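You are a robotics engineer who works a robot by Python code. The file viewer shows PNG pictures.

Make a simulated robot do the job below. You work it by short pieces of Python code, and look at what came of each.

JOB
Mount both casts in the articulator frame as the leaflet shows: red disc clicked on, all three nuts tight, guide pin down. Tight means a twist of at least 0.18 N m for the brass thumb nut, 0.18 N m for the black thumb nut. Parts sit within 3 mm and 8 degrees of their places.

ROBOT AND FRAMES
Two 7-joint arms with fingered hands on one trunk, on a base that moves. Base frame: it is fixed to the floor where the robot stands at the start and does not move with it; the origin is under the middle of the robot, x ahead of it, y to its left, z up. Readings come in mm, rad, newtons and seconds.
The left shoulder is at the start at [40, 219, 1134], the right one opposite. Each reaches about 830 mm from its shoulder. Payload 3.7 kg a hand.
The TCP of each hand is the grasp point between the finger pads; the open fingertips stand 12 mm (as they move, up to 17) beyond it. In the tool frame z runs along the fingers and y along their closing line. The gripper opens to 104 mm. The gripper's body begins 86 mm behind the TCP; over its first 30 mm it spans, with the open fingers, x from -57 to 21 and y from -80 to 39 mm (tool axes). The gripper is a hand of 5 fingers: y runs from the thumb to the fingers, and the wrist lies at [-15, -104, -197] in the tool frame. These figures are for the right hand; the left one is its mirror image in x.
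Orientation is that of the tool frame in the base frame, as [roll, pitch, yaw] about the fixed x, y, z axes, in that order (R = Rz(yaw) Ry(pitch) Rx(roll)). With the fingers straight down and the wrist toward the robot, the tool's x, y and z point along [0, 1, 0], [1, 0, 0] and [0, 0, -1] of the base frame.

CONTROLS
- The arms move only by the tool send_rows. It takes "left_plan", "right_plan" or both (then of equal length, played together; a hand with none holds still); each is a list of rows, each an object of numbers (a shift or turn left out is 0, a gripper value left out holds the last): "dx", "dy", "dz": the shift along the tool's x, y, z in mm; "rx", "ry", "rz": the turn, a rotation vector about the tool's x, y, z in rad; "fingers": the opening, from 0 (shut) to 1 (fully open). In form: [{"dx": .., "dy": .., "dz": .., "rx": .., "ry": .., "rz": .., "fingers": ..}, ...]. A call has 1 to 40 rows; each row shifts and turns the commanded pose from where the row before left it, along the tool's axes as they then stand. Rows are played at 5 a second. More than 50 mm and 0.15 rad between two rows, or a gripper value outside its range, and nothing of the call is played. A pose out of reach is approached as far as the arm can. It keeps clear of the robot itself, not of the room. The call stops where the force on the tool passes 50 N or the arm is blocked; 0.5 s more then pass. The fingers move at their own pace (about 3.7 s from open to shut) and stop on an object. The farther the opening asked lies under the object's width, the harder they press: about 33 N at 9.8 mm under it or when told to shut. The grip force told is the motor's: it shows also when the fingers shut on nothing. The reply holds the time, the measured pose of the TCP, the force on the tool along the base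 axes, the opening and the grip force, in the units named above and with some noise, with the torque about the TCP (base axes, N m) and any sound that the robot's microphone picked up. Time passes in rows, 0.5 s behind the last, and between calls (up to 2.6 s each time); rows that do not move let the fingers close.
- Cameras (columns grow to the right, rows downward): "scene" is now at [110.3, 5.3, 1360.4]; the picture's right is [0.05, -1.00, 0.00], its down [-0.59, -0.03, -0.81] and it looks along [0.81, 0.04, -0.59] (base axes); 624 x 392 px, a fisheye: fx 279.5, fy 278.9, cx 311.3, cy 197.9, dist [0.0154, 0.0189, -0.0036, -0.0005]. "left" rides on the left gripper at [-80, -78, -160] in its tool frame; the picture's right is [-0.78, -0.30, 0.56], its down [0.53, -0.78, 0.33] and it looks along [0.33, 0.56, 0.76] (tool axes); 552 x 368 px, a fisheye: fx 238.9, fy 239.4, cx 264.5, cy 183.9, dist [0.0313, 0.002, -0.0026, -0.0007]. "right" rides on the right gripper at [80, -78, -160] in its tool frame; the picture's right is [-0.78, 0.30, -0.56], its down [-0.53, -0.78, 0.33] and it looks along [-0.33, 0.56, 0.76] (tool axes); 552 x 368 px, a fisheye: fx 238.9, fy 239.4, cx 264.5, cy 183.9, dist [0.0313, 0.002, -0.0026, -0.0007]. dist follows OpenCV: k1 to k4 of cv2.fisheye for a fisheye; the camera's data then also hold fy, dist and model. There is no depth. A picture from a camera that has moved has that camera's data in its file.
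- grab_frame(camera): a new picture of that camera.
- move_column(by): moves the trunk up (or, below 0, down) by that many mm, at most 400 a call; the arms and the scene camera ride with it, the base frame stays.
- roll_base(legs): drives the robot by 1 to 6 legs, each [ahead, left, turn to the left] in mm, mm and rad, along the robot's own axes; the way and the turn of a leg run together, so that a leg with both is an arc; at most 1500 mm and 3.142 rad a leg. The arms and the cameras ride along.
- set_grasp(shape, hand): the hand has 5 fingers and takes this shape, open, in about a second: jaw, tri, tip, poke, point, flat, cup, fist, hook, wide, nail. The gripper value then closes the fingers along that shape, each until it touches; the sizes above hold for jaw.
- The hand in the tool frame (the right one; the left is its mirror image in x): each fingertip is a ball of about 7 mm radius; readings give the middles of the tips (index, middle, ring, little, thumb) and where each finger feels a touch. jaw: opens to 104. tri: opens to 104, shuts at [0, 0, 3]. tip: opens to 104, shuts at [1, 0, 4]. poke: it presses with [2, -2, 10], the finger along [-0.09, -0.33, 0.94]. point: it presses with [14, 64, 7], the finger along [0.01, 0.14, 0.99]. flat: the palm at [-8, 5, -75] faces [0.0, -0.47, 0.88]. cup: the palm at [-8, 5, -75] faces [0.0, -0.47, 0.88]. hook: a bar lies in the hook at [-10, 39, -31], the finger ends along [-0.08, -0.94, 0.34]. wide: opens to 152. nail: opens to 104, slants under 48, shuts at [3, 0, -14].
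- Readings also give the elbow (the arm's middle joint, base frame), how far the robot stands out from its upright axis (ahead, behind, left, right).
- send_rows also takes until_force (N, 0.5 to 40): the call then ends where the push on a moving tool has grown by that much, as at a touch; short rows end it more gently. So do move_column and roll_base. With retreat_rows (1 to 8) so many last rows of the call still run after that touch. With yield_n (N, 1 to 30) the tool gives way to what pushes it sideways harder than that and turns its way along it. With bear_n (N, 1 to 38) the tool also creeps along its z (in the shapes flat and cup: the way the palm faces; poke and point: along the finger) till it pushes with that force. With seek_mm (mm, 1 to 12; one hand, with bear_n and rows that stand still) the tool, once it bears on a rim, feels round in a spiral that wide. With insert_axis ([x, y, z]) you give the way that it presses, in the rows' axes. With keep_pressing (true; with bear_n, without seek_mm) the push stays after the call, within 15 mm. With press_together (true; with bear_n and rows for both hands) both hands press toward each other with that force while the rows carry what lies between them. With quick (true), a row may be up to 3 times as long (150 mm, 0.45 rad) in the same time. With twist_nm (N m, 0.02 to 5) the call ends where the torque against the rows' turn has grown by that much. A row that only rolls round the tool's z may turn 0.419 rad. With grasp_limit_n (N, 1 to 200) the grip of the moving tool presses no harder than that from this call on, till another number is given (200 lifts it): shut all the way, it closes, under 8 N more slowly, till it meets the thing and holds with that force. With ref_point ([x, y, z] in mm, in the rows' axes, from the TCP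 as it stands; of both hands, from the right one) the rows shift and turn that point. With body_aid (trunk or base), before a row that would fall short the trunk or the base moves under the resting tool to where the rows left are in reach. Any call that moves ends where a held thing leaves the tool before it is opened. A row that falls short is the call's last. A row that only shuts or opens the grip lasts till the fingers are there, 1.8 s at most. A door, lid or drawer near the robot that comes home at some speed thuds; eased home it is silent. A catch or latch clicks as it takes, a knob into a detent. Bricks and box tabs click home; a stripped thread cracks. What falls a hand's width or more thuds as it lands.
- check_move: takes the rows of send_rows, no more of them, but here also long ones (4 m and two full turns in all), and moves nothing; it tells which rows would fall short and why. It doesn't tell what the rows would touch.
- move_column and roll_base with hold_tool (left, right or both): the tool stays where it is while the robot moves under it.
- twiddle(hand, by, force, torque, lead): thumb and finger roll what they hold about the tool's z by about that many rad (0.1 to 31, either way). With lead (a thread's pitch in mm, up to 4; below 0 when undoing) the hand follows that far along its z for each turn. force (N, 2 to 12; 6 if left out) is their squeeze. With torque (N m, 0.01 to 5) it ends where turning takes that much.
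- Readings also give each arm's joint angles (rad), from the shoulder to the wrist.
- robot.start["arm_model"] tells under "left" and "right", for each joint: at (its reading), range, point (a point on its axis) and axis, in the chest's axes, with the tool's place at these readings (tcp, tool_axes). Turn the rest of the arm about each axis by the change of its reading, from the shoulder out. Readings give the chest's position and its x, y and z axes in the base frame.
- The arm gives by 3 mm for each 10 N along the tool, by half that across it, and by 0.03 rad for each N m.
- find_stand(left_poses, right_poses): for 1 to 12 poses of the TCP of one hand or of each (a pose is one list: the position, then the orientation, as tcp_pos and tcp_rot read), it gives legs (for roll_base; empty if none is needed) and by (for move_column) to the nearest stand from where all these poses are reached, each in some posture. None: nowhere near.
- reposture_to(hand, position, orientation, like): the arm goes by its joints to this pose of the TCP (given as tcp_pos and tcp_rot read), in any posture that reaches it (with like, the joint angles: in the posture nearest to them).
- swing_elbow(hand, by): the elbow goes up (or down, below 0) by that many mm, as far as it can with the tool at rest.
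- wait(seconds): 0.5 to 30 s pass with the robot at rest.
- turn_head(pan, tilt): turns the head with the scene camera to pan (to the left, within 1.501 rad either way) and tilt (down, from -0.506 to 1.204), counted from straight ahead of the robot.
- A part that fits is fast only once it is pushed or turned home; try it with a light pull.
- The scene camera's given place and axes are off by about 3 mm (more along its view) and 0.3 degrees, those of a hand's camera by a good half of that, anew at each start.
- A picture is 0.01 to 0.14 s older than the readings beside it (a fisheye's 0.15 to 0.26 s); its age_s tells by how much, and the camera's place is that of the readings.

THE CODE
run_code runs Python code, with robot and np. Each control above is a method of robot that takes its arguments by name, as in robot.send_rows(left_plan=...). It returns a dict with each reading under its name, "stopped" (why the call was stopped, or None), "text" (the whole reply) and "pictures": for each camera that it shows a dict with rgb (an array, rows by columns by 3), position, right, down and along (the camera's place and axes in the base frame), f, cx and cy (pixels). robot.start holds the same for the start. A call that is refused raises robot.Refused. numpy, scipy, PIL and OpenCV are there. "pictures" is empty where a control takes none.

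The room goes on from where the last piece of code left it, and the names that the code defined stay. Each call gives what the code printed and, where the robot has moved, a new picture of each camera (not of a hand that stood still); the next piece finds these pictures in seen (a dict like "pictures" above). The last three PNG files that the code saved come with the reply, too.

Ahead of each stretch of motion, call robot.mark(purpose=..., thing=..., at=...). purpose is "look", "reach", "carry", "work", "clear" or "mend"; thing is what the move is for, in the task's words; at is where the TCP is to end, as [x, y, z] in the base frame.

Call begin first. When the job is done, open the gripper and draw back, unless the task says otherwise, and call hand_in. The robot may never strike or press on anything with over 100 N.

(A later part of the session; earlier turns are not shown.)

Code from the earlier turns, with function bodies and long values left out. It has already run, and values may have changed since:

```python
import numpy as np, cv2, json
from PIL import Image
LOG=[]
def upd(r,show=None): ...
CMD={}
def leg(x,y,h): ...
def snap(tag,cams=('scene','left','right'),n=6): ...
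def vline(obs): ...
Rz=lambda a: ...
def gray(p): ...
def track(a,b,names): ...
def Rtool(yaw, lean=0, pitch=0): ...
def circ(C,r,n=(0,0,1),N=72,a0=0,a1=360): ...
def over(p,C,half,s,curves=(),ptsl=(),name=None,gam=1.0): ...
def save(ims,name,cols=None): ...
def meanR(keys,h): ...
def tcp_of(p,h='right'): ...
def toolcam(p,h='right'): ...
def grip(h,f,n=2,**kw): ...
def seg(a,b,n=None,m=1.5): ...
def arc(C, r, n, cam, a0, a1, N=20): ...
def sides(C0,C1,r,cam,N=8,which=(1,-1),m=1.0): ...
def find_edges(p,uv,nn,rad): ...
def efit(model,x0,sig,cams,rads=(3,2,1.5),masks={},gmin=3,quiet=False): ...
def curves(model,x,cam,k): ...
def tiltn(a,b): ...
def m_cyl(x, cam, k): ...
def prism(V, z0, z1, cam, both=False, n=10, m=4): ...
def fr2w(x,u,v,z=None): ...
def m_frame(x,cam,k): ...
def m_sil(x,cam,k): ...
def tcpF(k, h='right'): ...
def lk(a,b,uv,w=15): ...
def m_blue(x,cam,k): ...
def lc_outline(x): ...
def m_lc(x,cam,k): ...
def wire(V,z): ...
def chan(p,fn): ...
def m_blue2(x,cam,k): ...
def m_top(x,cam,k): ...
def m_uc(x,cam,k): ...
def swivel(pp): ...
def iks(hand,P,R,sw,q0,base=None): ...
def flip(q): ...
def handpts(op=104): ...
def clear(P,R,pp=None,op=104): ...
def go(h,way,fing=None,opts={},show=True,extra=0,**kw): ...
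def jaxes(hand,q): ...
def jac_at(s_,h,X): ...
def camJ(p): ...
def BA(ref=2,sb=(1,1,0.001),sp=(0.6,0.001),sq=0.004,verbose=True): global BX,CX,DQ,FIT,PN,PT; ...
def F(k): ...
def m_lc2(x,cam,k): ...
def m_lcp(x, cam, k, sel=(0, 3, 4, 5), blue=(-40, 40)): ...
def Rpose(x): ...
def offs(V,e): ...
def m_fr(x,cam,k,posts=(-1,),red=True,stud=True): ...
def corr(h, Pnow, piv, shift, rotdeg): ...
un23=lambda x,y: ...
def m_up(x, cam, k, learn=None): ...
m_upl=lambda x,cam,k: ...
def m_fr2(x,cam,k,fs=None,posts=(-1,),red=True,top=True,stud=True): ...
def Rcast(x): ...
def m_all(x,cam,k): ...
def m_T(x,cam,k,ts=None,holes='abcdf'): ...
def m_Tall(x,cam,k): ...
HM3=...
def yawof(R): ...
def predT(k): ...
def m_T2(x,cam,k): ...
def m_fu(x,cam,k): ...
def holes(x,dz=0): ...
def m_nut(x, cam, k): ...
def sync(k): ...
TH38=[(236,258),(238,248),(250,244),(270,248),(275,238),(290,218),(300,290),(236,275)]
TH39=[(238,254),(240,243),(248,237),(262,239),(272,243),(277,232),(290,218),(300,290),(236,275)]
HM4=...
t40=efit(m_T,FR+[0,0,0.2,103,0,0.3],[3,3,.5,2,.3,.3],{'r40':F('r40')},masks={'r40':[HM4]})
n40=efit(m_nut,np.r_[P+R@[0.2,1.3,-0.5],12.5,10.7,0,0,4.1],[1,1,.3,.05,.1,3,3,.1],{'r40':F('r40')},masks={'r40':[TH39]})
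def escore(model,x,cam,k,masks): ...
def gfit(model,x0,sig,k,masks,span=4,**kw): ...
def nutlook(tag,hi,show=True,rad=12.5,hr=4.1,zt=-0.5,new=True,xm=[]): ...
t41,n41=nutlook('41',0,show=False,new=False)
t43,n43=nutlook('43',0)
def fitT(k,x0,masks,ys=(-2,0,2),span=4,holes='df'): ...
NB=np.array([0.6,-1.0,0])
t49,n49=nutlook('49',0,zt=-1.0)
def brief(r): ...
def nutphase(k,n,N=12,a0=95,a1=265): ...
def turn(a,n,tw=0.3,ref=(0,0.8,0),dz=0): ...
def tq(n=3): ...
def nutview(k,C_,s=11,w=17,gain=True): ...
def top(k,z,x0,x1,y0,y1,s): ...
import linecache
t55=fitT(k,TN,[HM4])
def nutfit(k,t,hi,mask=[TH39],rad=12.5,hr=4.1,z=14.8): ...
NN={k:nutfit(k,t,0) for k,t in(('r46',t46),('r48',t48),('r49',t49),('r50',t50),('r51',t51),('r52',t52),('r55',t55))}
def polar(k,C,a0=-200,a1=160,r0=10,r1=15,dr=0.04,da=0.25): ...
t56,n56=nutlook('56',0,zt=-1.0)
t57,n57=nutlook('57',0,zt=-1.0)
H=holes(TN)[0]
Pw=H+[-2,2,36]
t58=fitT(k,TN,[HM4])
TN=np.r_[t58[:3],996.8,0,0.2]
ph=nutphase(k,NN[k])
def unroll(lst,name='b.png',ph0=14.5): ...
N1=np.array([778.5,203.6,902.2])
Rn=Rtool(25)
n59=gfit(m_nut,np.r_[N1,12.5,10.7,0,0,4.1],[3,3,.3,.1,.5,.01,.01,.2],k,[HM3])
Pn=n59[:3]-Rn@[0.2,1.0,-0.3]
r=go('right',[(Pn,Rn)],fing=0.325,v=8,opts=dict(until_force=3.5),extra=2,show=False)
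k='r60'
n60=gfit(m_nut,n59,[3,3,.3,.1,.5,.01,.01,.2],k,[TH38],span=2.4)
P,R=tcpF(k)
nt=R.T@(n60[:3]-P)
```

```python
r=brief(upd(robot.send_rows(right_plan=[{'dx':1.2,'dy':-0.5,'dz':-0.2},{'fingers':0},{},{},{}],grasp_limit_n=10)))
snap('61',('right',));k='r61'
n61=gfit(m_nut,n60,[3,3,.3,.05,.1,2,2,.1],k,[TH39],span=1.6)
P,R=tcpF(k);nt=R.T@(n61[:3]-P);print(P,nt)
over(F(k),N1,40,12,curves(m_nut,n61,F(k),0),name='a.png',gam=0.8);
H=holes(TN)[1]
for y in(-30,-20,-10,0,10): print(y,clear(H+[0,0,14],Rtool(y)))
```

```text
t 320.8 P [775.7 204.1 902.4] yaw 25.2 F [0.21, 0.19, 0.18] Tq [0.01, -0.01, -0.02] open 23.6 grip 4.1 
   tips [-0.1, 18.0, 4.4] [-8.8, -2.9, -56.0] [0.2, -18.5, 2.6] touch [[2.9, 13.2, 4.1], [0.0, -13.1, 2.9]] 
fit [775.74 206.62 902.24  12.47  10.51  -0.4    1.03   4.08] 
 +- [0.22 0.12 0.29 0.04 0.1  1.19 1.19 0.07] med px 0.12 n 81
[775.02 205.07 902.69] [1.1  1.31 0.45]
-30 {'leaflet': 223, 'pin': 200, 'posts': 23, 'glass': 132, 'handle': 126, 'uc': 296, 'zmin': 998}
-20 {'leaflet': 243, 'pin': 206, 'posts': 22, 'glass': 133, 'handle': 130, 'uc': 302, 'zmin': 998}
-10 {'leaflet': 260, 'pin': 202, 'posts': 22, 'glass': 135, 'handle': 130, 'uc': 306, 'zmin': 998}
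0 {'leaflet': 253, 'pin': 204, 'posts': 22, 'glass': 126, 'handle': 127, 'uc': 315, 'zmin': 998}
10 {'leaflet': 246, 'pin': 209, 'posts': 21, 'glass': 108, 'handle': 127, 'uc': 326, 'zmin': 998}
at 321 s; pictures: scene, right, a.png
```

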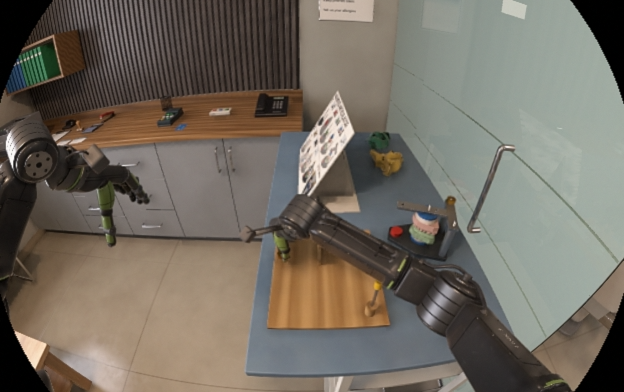

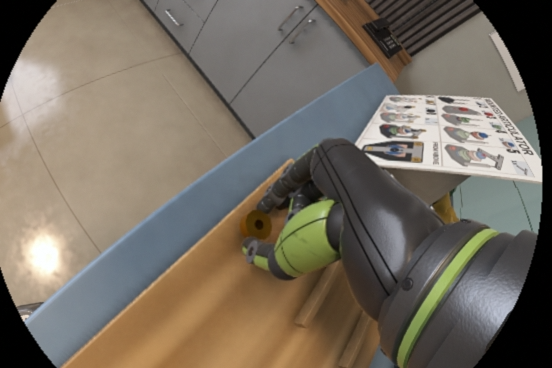

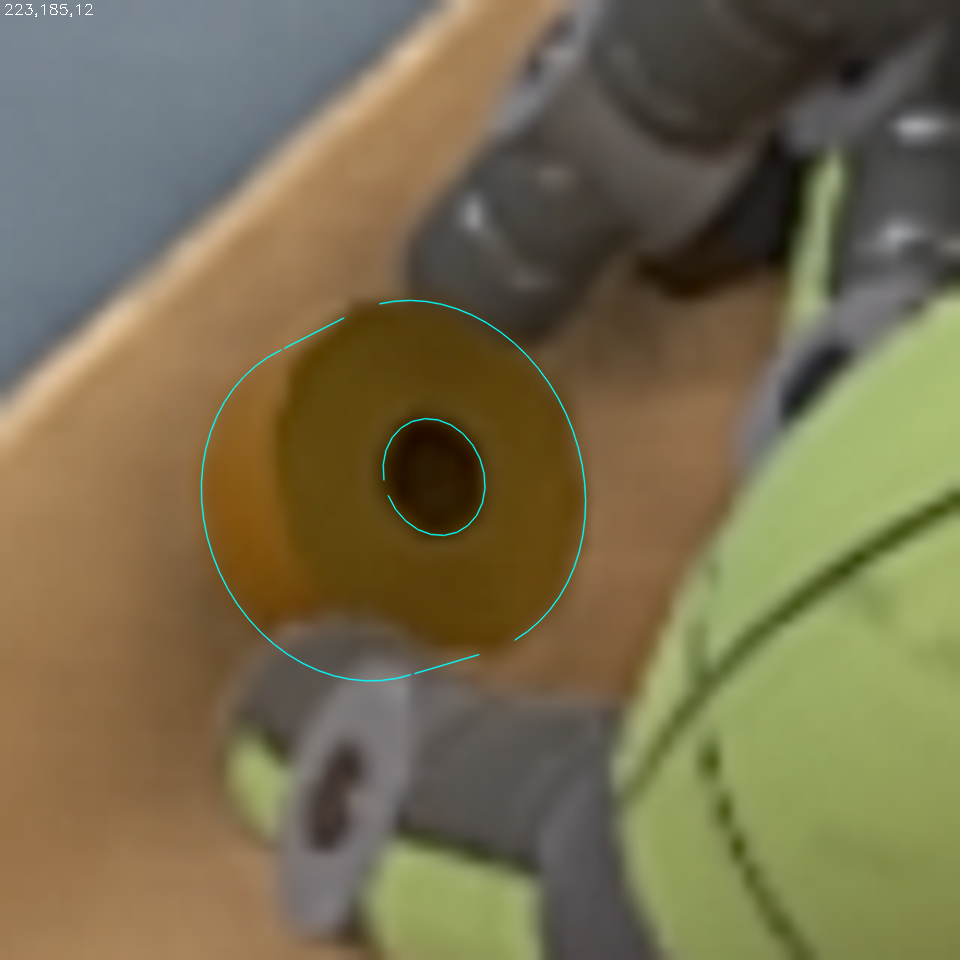

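```python
sync('r61');Rb=Rtool(-8)
H=holes(TN)[1];Ph=H+NB*0.5+[0,0,40]-Rb@[0.8,1.3,0]
robot.mark(purpose='carry',thing='brass thumb nut',at=[float(Ph[0]),float(Ph[1]),1015.0])
P=CMD['right'][0]
r=brief(upd(robot.send_rows(right_plan=[{}])))
assert r['right_grasp_force']>7 and r['right_opening']>19
r=go('right',[(P+[0,0,30],Rn),(P+[3,-20,135],Rn),(Ph+[0,40,22],Rb),(Ph,Rb)],v=26,blend=45,extra=3,show=False);brief(r);print(r['right_elbow'])
t62,n62=nutlook('62',1,zt=0)
```

```text
t 321.1 P [775.6 204.1 902.4] yaw 25.2 F [-0.38, 0.12, 0.41] Tq [-0.01, 0.01, -0.03] open 23.0 grip 5.0 
   tips [-0.1, 18.0, 4.4] [-8.8, -2.9, -56.0] [0.2, -18.5, 2.6] touch [[2.3, 13.0, 4.4], [0.0, -12.9, 2.5]] 
Traceback (most recent call last):
  File "code106", line 7, in <module>
    assert r['right_grasp_force']>7 and r['right_opening']>19
           ^^^^^^^^^^^^^^^^^^^^^^^^^^^^^^^^^^^^^^^^^^^^^^^^^^
AssertionError
at 321 s; pictures: scene
```

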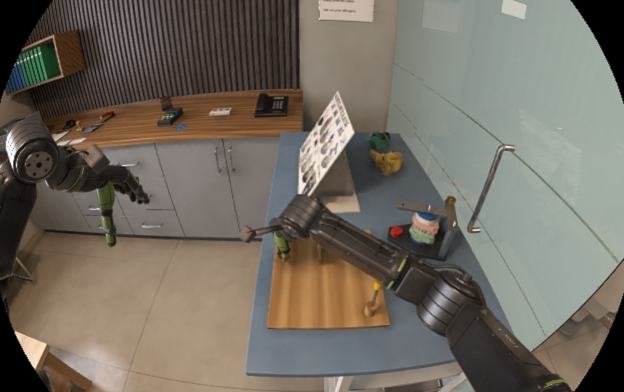

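```python
print([(r['time'],r['right_opening'],r['right_grasp_force']) for r in LOG if 125<r['time']<170])
r=go('right',[(P+[0,0,30],Rn),(P+[3,-20,135],Rn),(Ph+[0,40,22],Rb),(Ph,Rb)],v=24,blend=45,extra=3,show=False);brief(r);print(r['right_elbow'])
t62,n62=nutlook('62',1,zt=0)
```

```text
[(125.5, 20.5, 28.0), (127.0, 39.4, 0.0), (128.5, 39.7, 0.1), (129.4, 94.9, 0.0), (133.6, 35.6, 0.1), (135.6, 35.6, 0.0), (137.6, 20.9, 9.9), (142.5, 20.9, 10.4), (145.6, 20.7, 10.2), (146.1, 20.7, 10.3), (147.6, 20.9, 9.6), (148.1, 20.9, 9.8), (168.6, 27.4, 0.1), (169.1, 29.6, 0.1)]
25 rows; err [ 1.62 -0.49  0.63] [-0.22 -0.35  0.16] stopped: None
t 327.4 P [ 788.4 -217.9 1037.6] yaw -7.8 F [0.34, 0.19, -0.33] Tq [-0.05, 0.02, -0.03] open 23.0 grip 4.8 
   tips [-0.1, 18.0, 4.4] [-7.6, -3.5, -56.5] [0.2, -17.4, 3.1] touch [[1.7, 13.6, 4.0], [0.7, -11.6, 3.4]] 
[440.3, -343.2, 1114.0]
T [ 850.91 -167.51  -15.02  995.99   -0.01    0.32] TCP [ 788.07 -218.07 1036.44] 
TCP-hole [-0.41 -3.11 40.2 ] hole in tool [ 3.24 -0.24 40.19] 
nut in tool [ 1.61  1.35 -0.  ] tilt [2.37 1.39] nut-hole [ 1.15 -1.7  40.2 ] if on axis [-0.11 -0.09 43.09]
at 327 s; pictures: scene, right, a.png
```

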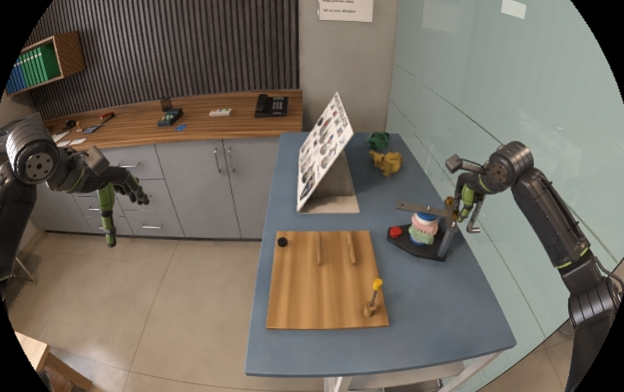

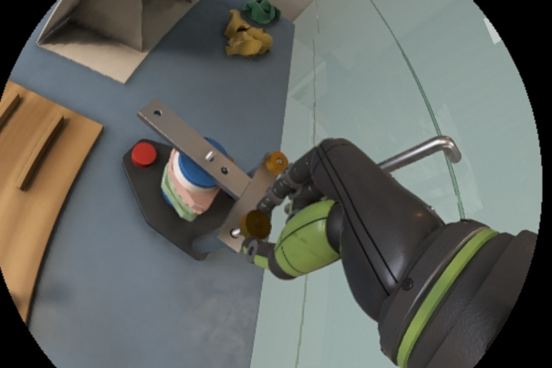

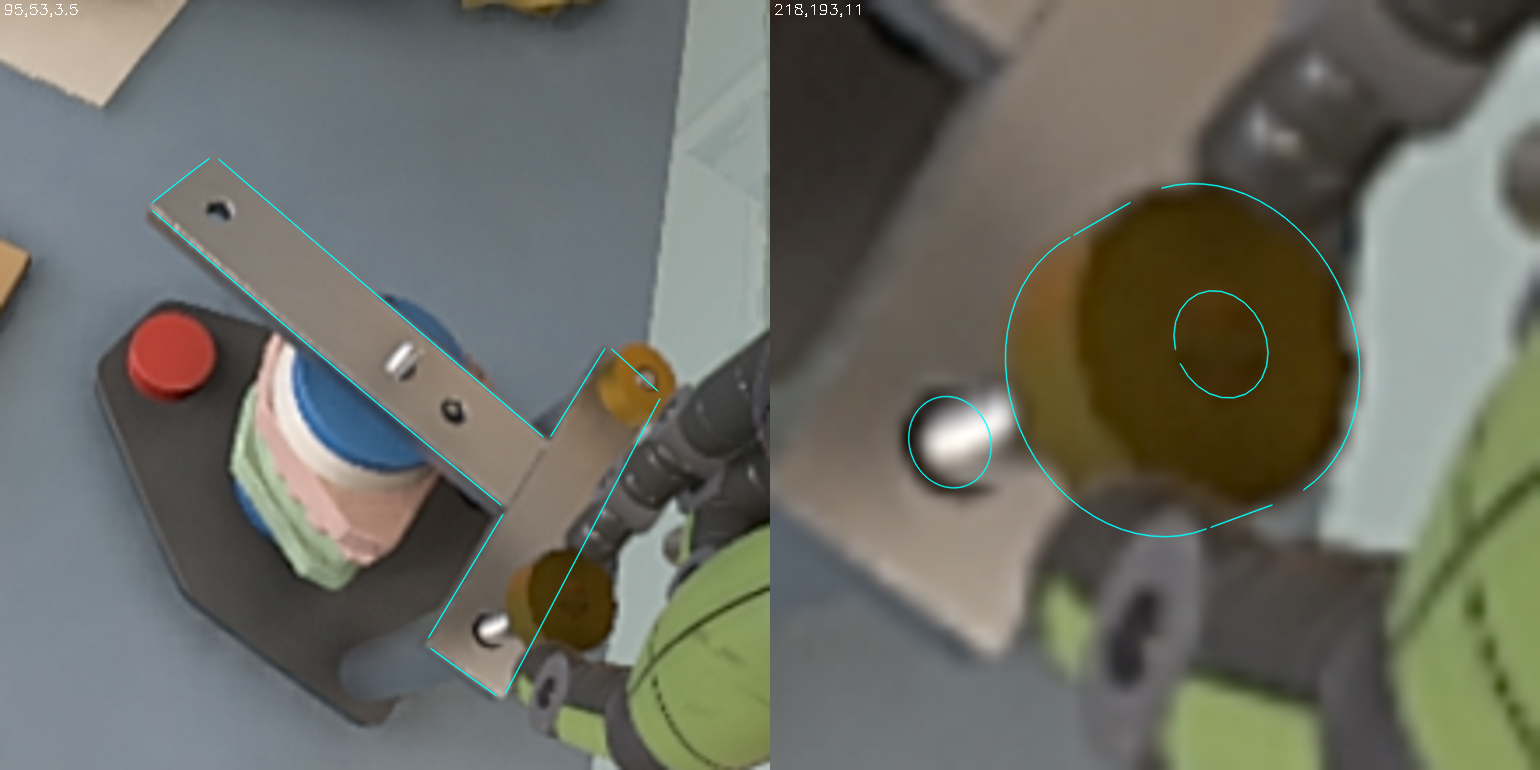

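```python
ims=[]
for k in('r40','r61','r62'):
    P,R=tcpF(k);n0=np.r_[P+R@[0.2,1.2,-0.5],12.5,10.7,0,0,4.1]
    n=gfit(m_nut,n0,[2,2,2,.03,.1,3,3,.1],k,[TH39],quiet=True,span=2.4);print(k,R.T@(n[:3]-P),n[3:])
    ims.append(over(F(k),P-[0,0,4],26,11,curves(m_nut,n0,F(k),0),gam=0.55))
def m_stud(x,cam,k):
    C=x[:3];return [arc(C,x[3],(0,0,1),cam,0,345,24)]+sides(C-[0,0,x[4]],C,x[3],cam,6)
for k,t in(('r55',t55),('r58',t58),('r56',t56)):
    H=holes(t)[1];s=gfit(m_stud,np.r_[H+[0,0,14.5],3.2,12],[1,1,.05,.3,.01],k,[],quiet=True,span=1.6);print(k,s[:3]-H,s[3])
    ims.append(over(F(k),H+[0,0,7],18,16,curves(m_stud,s,F(k),0)+[circ(H,4.45)],gam=0.9))
save(ims,'a.png',3)
for k,t,n in(('r40',t40,n40),('r41',t41,n41),('r43',t43,n43)):print(k,n[:3]-holes(t)[0])
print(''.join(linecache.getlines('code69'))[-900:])
```

```text
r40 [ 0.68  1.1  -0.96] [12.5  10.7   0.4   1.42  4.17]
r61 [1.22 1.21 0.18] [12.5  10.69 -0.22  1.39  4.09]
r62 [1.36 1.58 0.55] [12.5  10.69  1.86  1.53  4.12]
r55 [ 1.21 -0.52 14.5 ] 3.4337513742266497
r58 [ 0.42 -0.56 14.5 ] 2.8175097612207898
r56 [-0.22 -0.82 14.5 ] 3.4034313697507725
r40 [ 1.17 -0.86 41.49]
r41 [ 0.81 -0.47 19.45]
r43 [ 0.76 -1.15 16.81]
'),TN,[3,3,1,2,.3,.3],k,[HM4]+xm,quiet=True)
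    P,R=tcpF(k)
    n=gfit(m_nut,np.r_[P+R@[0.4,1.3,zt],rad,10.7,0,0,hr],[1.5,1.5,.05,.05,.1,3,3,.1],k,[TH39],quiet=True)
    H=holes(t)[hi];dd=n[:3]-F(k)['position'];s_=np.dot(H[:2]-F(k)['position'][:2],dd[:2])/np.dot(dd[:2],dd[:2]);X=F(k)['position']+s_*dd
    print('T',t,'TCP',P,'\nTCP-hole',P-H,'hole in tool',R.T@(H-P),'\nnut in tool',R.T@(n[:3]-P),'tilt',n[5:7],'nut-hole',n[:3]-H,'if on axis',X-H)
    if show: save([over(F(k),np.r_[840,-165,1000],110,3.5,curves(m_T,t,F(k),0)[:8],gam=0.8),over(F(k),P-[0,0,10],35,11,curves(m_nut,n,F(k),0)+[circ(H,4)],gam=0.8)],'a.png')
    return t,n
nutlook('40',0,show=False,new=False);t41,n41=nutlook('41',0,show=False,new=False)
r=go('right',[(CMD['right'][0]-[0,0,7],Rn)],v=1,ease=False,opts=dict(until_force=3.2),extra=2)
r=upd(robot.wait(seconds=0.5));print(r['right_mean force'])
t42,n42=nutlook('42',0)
at 327 s; pictures: a.png
```

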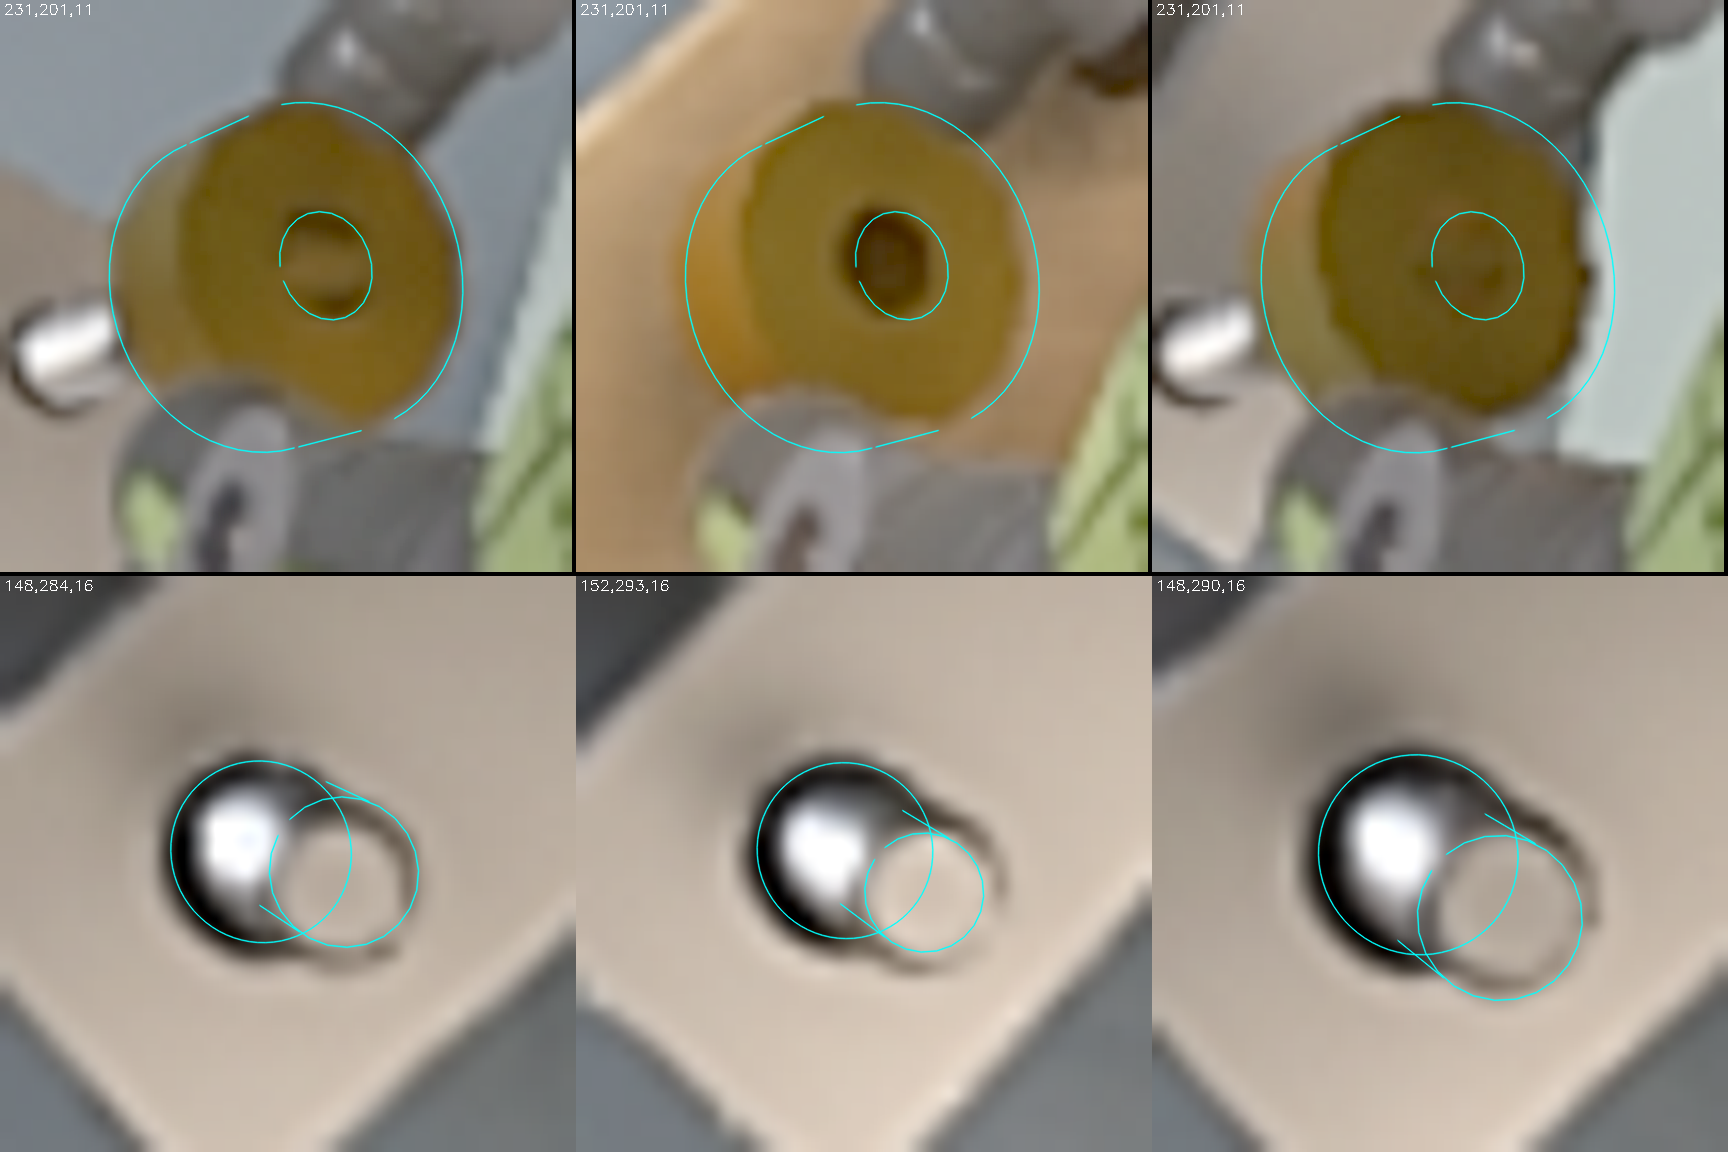

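```python
P,R=tcpF('r62');CMD['right']=(P,Rb);Pc=P+[-0.95,1.4,0]
r=go('right',[(Pc-[0,0,9],Rb)],v=2.5,opts=dict(until_force=3.2),extra=3,show=False);brief(r)
t63,n63=nutlook('63',1,zt=0.5)
```

```text
6 rows; err [0.08 0.27 1.76] [-0.22 -0.35  0.16] stopped: None
t 329.4 P [ 787.2 -216.4 1029.2] yaw -7.8 F [-0.22, 0.05, -0.34] Tq [-0.03, 0.0, 0.03] open 23.0 grip 4.2 
   tips [-0.1, 18.0, 4.4] [-7.6, -3.5, -56.5] [0.2, -17.4, 3.1] touch [[1.8, 13.0, 4.4], [-0.1, -11.8, 3.7]] 
T [ 850.49 -169.21  -14.97  996.84    0.03    0.34] TCP [ 787.35 -216.84 1027.6 ] 
TCP-hole [-0.76 -0.14 30.45] hole in tool [ 0.36  0.59 30.45] 
nut in tool [-3.09  6.8   0.54] tilt [-1.29 -2.68] nut-hole [ 5.56 -4.13 29.95] if on axis [ 1.42  1.12 38.84]
at 329 s; pictures: scene, right, a.png
```

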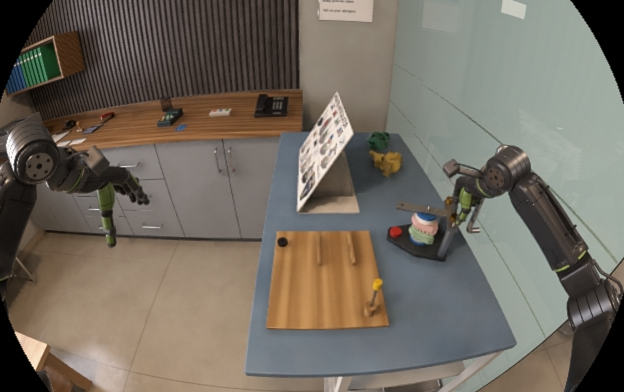

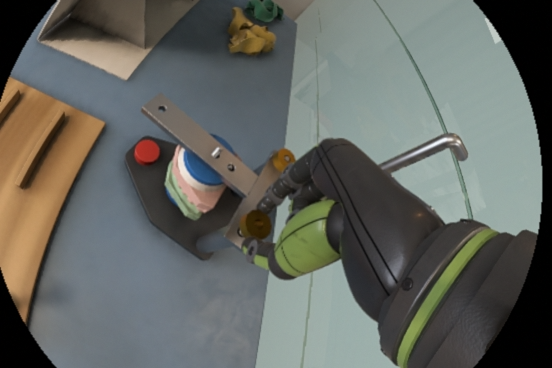

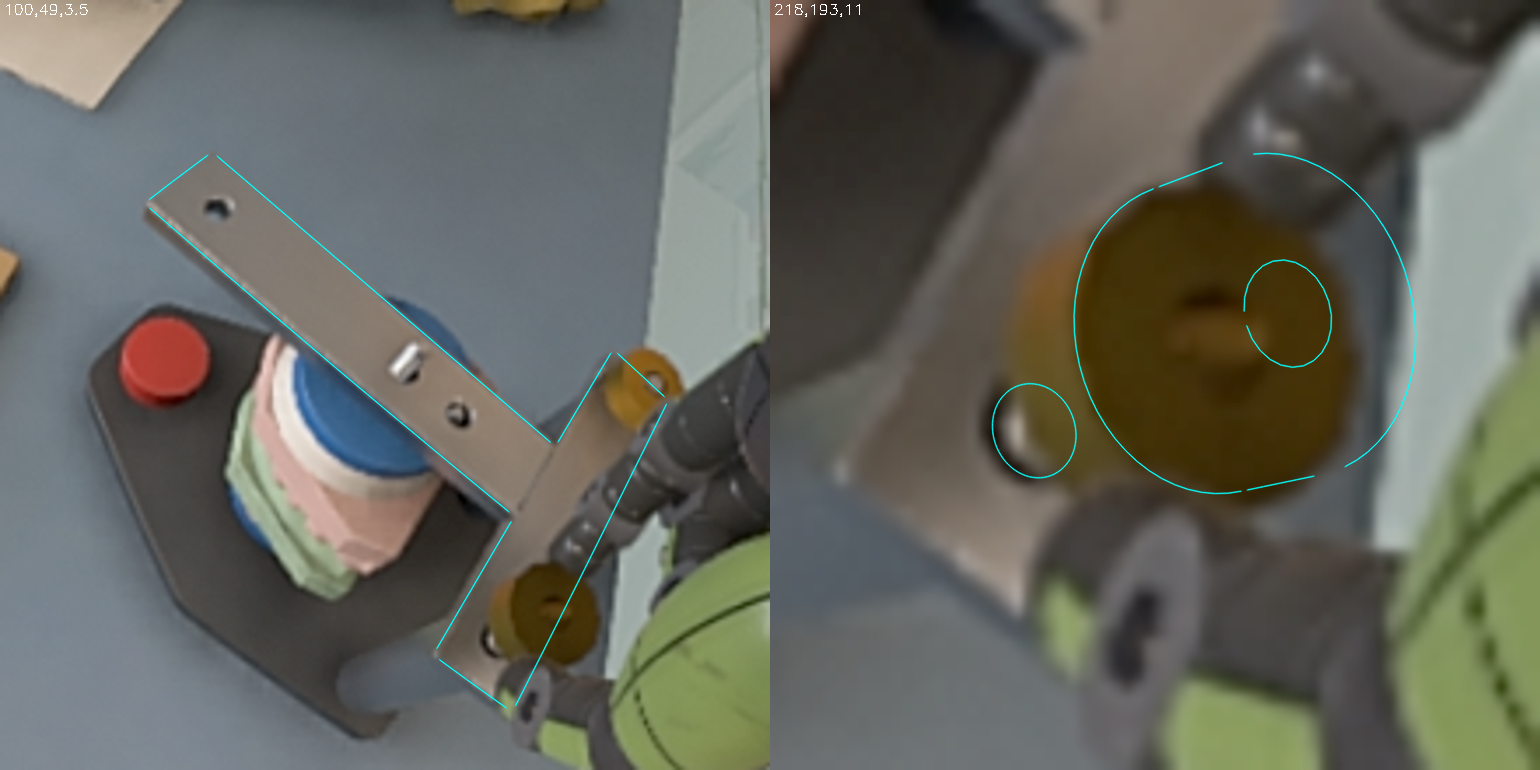

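```python
def nutlook(tag,hi,show=True,rad=12.5,hr=4.1,zt=-0.5,new=True,xm=[],n0=(0.6,1.4),hs='df',span=1.6):
    k='r'+tag
    if new: snap(tag,('right',))
    t=gfit(lambda x,c_,k:m_T(x,c_,k,holes=hs),TN,[3,3,1,2,.3,.3],k,[HM4]+xm,quiet=True)
    P,R=tcpF(k)
    n=gfit(m_nut,np.r_[P+R@[*n0,zt],rad,10.7,0,0,hr],[1.5,1.5,.05,.05,.1,3,3,.1],k,[TH39],quiet=True,span=span)
    H=holes(t)[hi];dd=n[:3]-F(k)['position'];s_=np.dot(H[:2]-F(k)['position'][:2],dd[:2])/np.dot(dd[:2],dd[:2]);X=F(k)['position']+s_*dd
    print('T',t,'TCP',P,'\nTCP-hole',P-H,'hole in tool',R.T@(H-P),'\nnut in tool',R.T@(n[:3]-P),'tilt',n[5:7],'nut-hole',n[:3]-H,'if on axis',X-H)
    if show: save([over(F(k),np.r_[840,-175,1000],110,3.5,curves(m_T,t,F(k),0)[:8],gam=0.8),over(F(k),P-[0,0,10],35,11,curves(m_nut,n,F(k),0)+[circ(H,4.45)]+curves(m_T,t,F(k),0)[:8],gam=0.7)],'a.png')
    return t,n
HB=[(236,250),(243,238),(262,235),(275,280),(240,275)]
t62,n62=nutlook('62',1,zt=0.55,new=False,n0=(1.3,1.5),hs='bdf',xm=[HB]);im1=np.array(Image.open('a.png'))[:,770:]
t63,n63=nutlook('63',1,zt=0.55,new=False,n0=(1.3,1.5),hs='bdf',xm=[HB]);im2=np.array(Image.open('a.png'))[:,770:]
save([im1,im2],'a.png')
```

```text
T [ 850.99 -167.42  -15.12  995.86   -0.05    0.4 ] TCP [ 788.07 -218.07 1036.44] 
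TCP-hole [-0.41 -3.31 40.29] hole in tool [ 3.43 -0.26 40.29] 
nut in tool [1.35 1.57 0.55] tilt [1.59 1.38] nut-hole [ 1.33 -2.19 39.75] if on axis [-0.24 -0.19 43.33]
T [ 850.98 -168.95  -15.15  996.21   -0.11    0.5 ] TCP [ 787.35 -216.84 1027.6 ] 
TCP-hole [-1.11 -0.58 31.1 ] hole in tool [ 0.85  0.87 31.1 ] 
nut in tool [1.38 1.6  0.55] tilt [2.29 1.81] nut-hole [ 0.67  0.57 30.55] if on axis [ 0.69  0.54 30.5 ]
at 329 s; pictures: a.png
```

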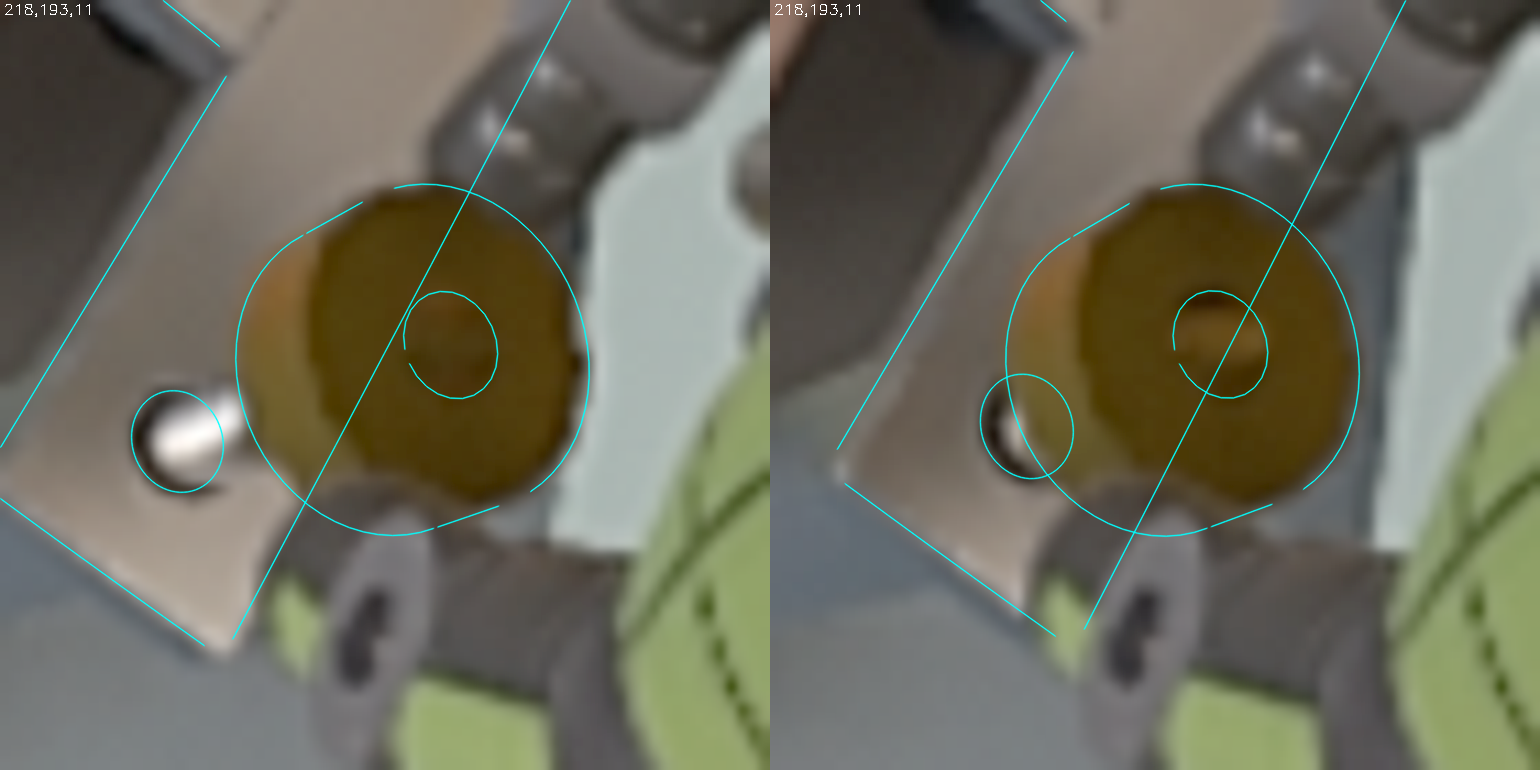

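```python
Pc=CMD['right'][0]+[-0.3,-0.9,0]
r=go('right',[(Pc-[0,0,1],Rb),(Pc-[0,0,13.5],Rb)],v=1.5,blend=0.5,opts=dict(until_force=3.0),extra=2,show=False);brief(r)
r=brief(upd(robot.wait(seconds=0.5)))
t64,n64=nutlook('64',1,zt=0.55,n0=(1.3,1.5),xm=[HB])
```

```text
12 rows; err [-0.32  0.57  2.06] [-0.1  -0.31 -0.01] stopped: None
t 332.7 P [ 786.5 -217.  1016. ] yaw -8.0 F [0.64, -1.15, 1.39] Tq [0.0, 0.04, -0.02] open 22.9 grip 10.4 
   tips [-0.1, 18.0, 4.4] [-8.2, -3.0, -59.0] [0.2, -17.4, 3.1] touch [[1.2, 12.3, 3.1], [-0.8, -11.8, 3.1]] 
t 333.2 P [ 786.1 -216.9 1015.9] yaw -8.0 F [0.62, -0.94, 2.48] Tq [0.01, -0.01, -0.03] open 22.5 grip 10.5 
   tips [-0.1, 18.0, 4.4] [-8.2, -3.0, -59.0] [0.6, -17.0, 1.9] touch [[1.0, 13.8, 4.6], [-1.1, -12.4, 2.2]] 
T [ 851.29 -170.05  -14.23  996.51    0.11   -0.31] TCP [ 787.55 -219.   1014.36] 
TCP-hole [-1.97 -0.65 17.99] hole in tool [ 0.98  1.76 17.99] 
nut in tool [0.46 2.65 0.56] tilt [0.81 0.71] nut-hole [ 0.72 -0.56 17.44] if on axis [ 0.17  0.14 18.67]
at 333 s; pictures: scene, right, a.png
```

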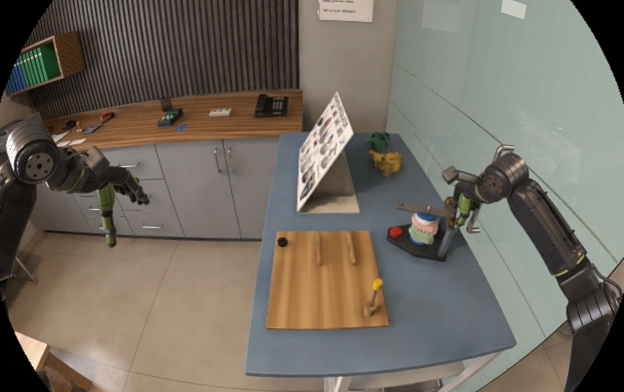

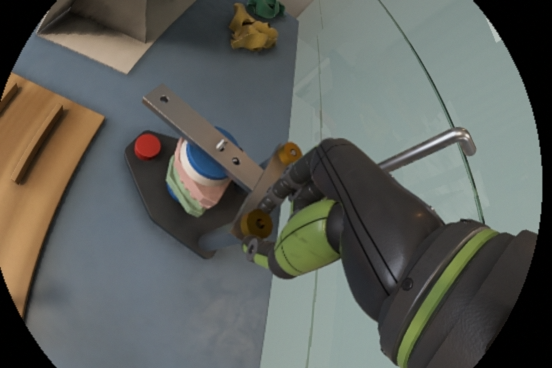

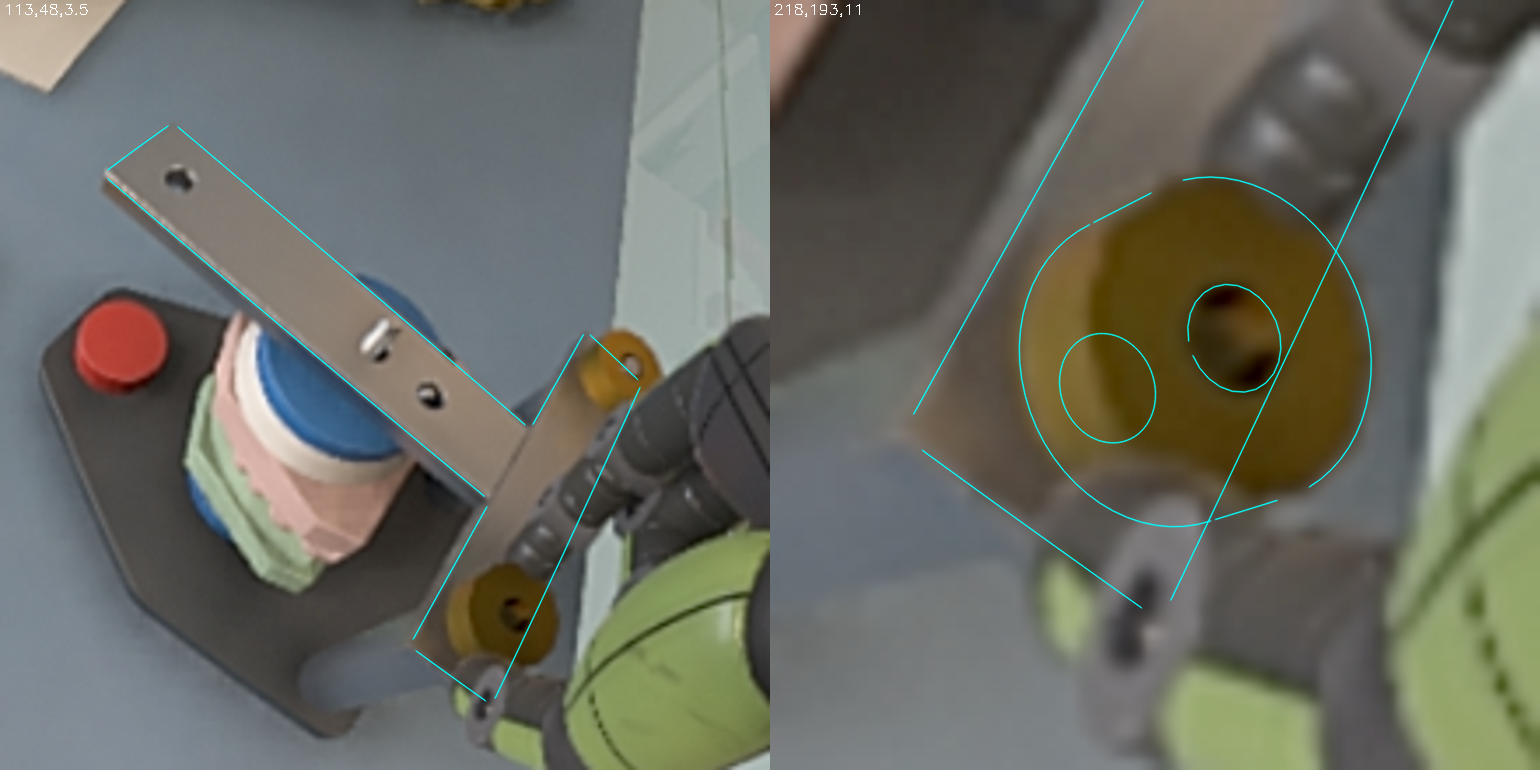

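```python
robot.mark(purpose='work',thing='brass thumb nut',at=[787,-217.5,1011.5])
r=brief(upd(robot.twiddle(hand='right',by=13.3,lead=1.25,force=6)));CMD['right']=None
r=brief(upd(robot.wait(seconds=0.5)))
TN[:3]=[850.6,-168.8,-15]
t65,n65=nutlook('65',1,zt=-0.5,n0=(0.6,1.8),xm=[HB],span=2.4)
```

```text
t 373.1 P [ 786.9 -217.2 1011.7] yaw -7.9 F [0.2, 0.8, 0.3] Tq [-0.02, 0.0, -0.01] open 27.6 grip 0.1 
   tips [7.6, 20.6, 4.0] [-8.2, -3.1, -50.7] [-7.2, -19.9, 2.2] touch [] 
    fingers rolled: 13.334
    strokes: 20
t 373.6 P [ 786.9 -217.  1011.7] yaw -7.8 F [-0.03, -0.29, 0.01] Tq [0.03, 0.0, 0.0] open 29.3 grip 0.1 
   tips [-0.5, 22.8, 4.9] [-8.9, -3.8, -46.9] [0.2, -23.5, 3.4] touch [] 
T [ 850.14 -168.96  -14.53  995.93    0.09    0.07] TCP [ 786.91 -217.91 1010.06] 
TCP-hole [-1.21 -0.99 13.97] hole in tool [ 1.2   1.02 13.97] 
nut in tool [ 0.33  2.57 -0.5 ] tilt [ 2.42 -1.41] nut-hole [ 1.39 -1.   14.47] if on axis [ 0.38  0.29 16.75]
at 374 s; pictures: scene, right, a.png
```

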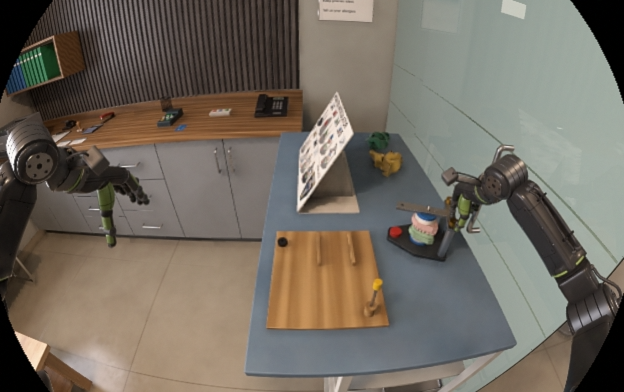

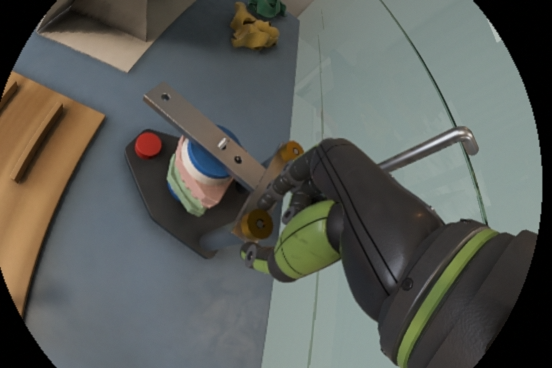

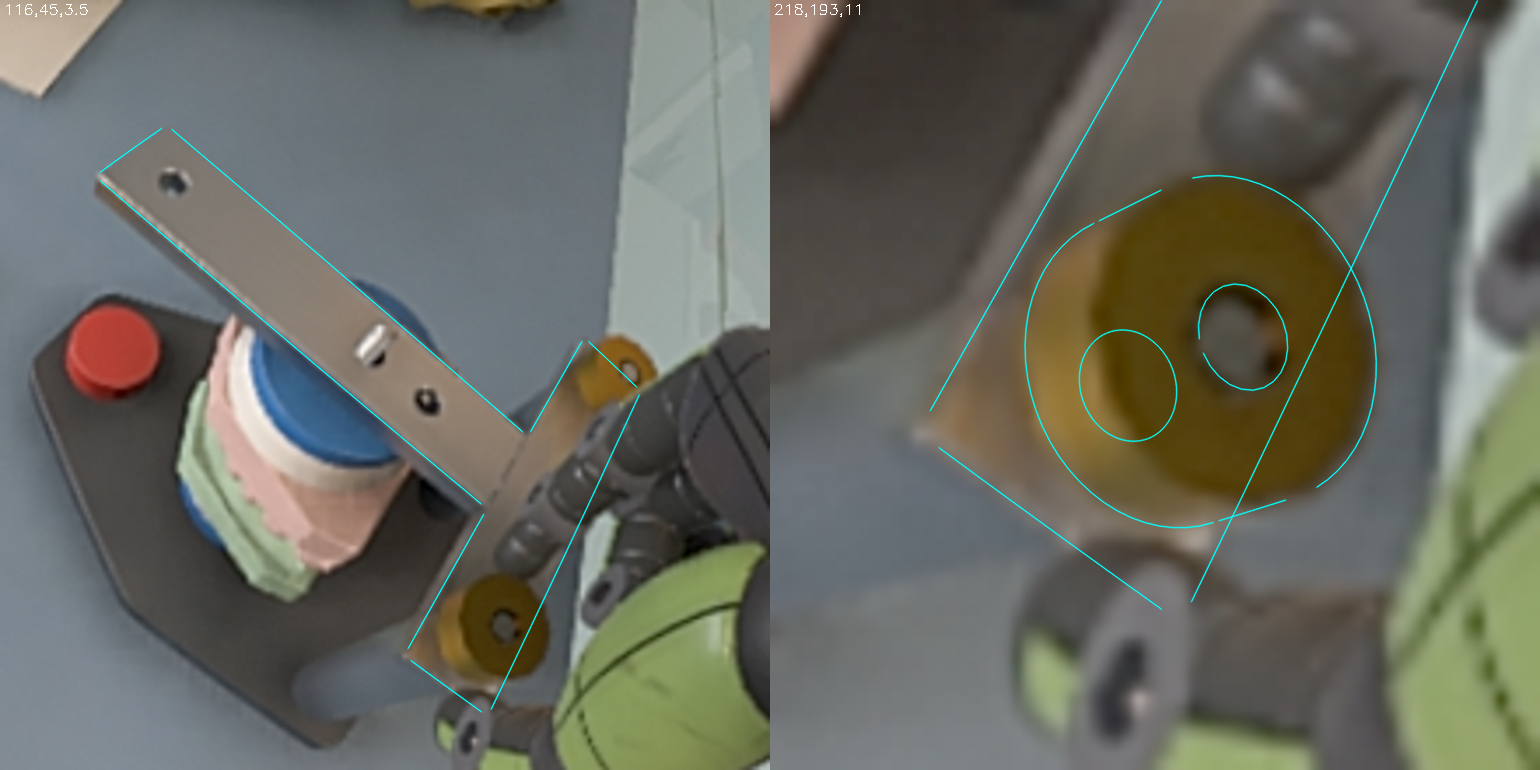

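```python
r=brief(upd(robot.twiddle(hand='right',by=7.5,force=8)));CMD['right']=None
r=brief(upd(robot.wait(seconds=0.5)))
t66,n66=nutlook('66',1,zt=-1.0,n0=(0.6,2.0),xm=[HB],span=2.4)
print(nutphase('r65',n65),nutphase('r66',n66))
```

```text
t 392.6 P [ 786.8 -217.2 1011.5] yaw -7.8 F [1.06, -0.05, 0.05] Tq [0.01, 0.02, -0.01] open 27.3 grip 0.1 
   tips [0.1, 21.9, 4.7] [-9.1, -3.6, -51.0] [0.9, -21.5, 2.5] touch [] it turns too hard, or the strokes slip, at about 0.16 N m
    fingers rolled: 5.899
    strokes: 8
t 393.1 P [ 786.8 -216.9 1011.5] yaw -7.8 F [-0.02, -0.02, -0.13] Tq [0.01, -0.02, 0.0] open 31.1 grip 0.1 
   tips [-0.1, 21.1, 4.4] [-8.3, -3.2, -47.9] [0.1, -22.3, 2.3] touch [] 
T [ 850.03 -168.88  -14.68  996.19    0.17    0.11] TCP [ 786.8  -217.73 1009.97] 
TCP-hole [-1.08 -1.03 13.5 ] hole in tool [ 1.23  0.89 13.5 ] 
nut in tool [ 1.23  1.57 -1.  ] tilt [-0.39  2.08] nut-hole [ 0.63 -0.02 14.5 ] if on axis [ 0.38  0.3  15.07]
(14.4, 0.12) (-8.4, 0.12)
at 393 s; pictures: scene, a.png
```

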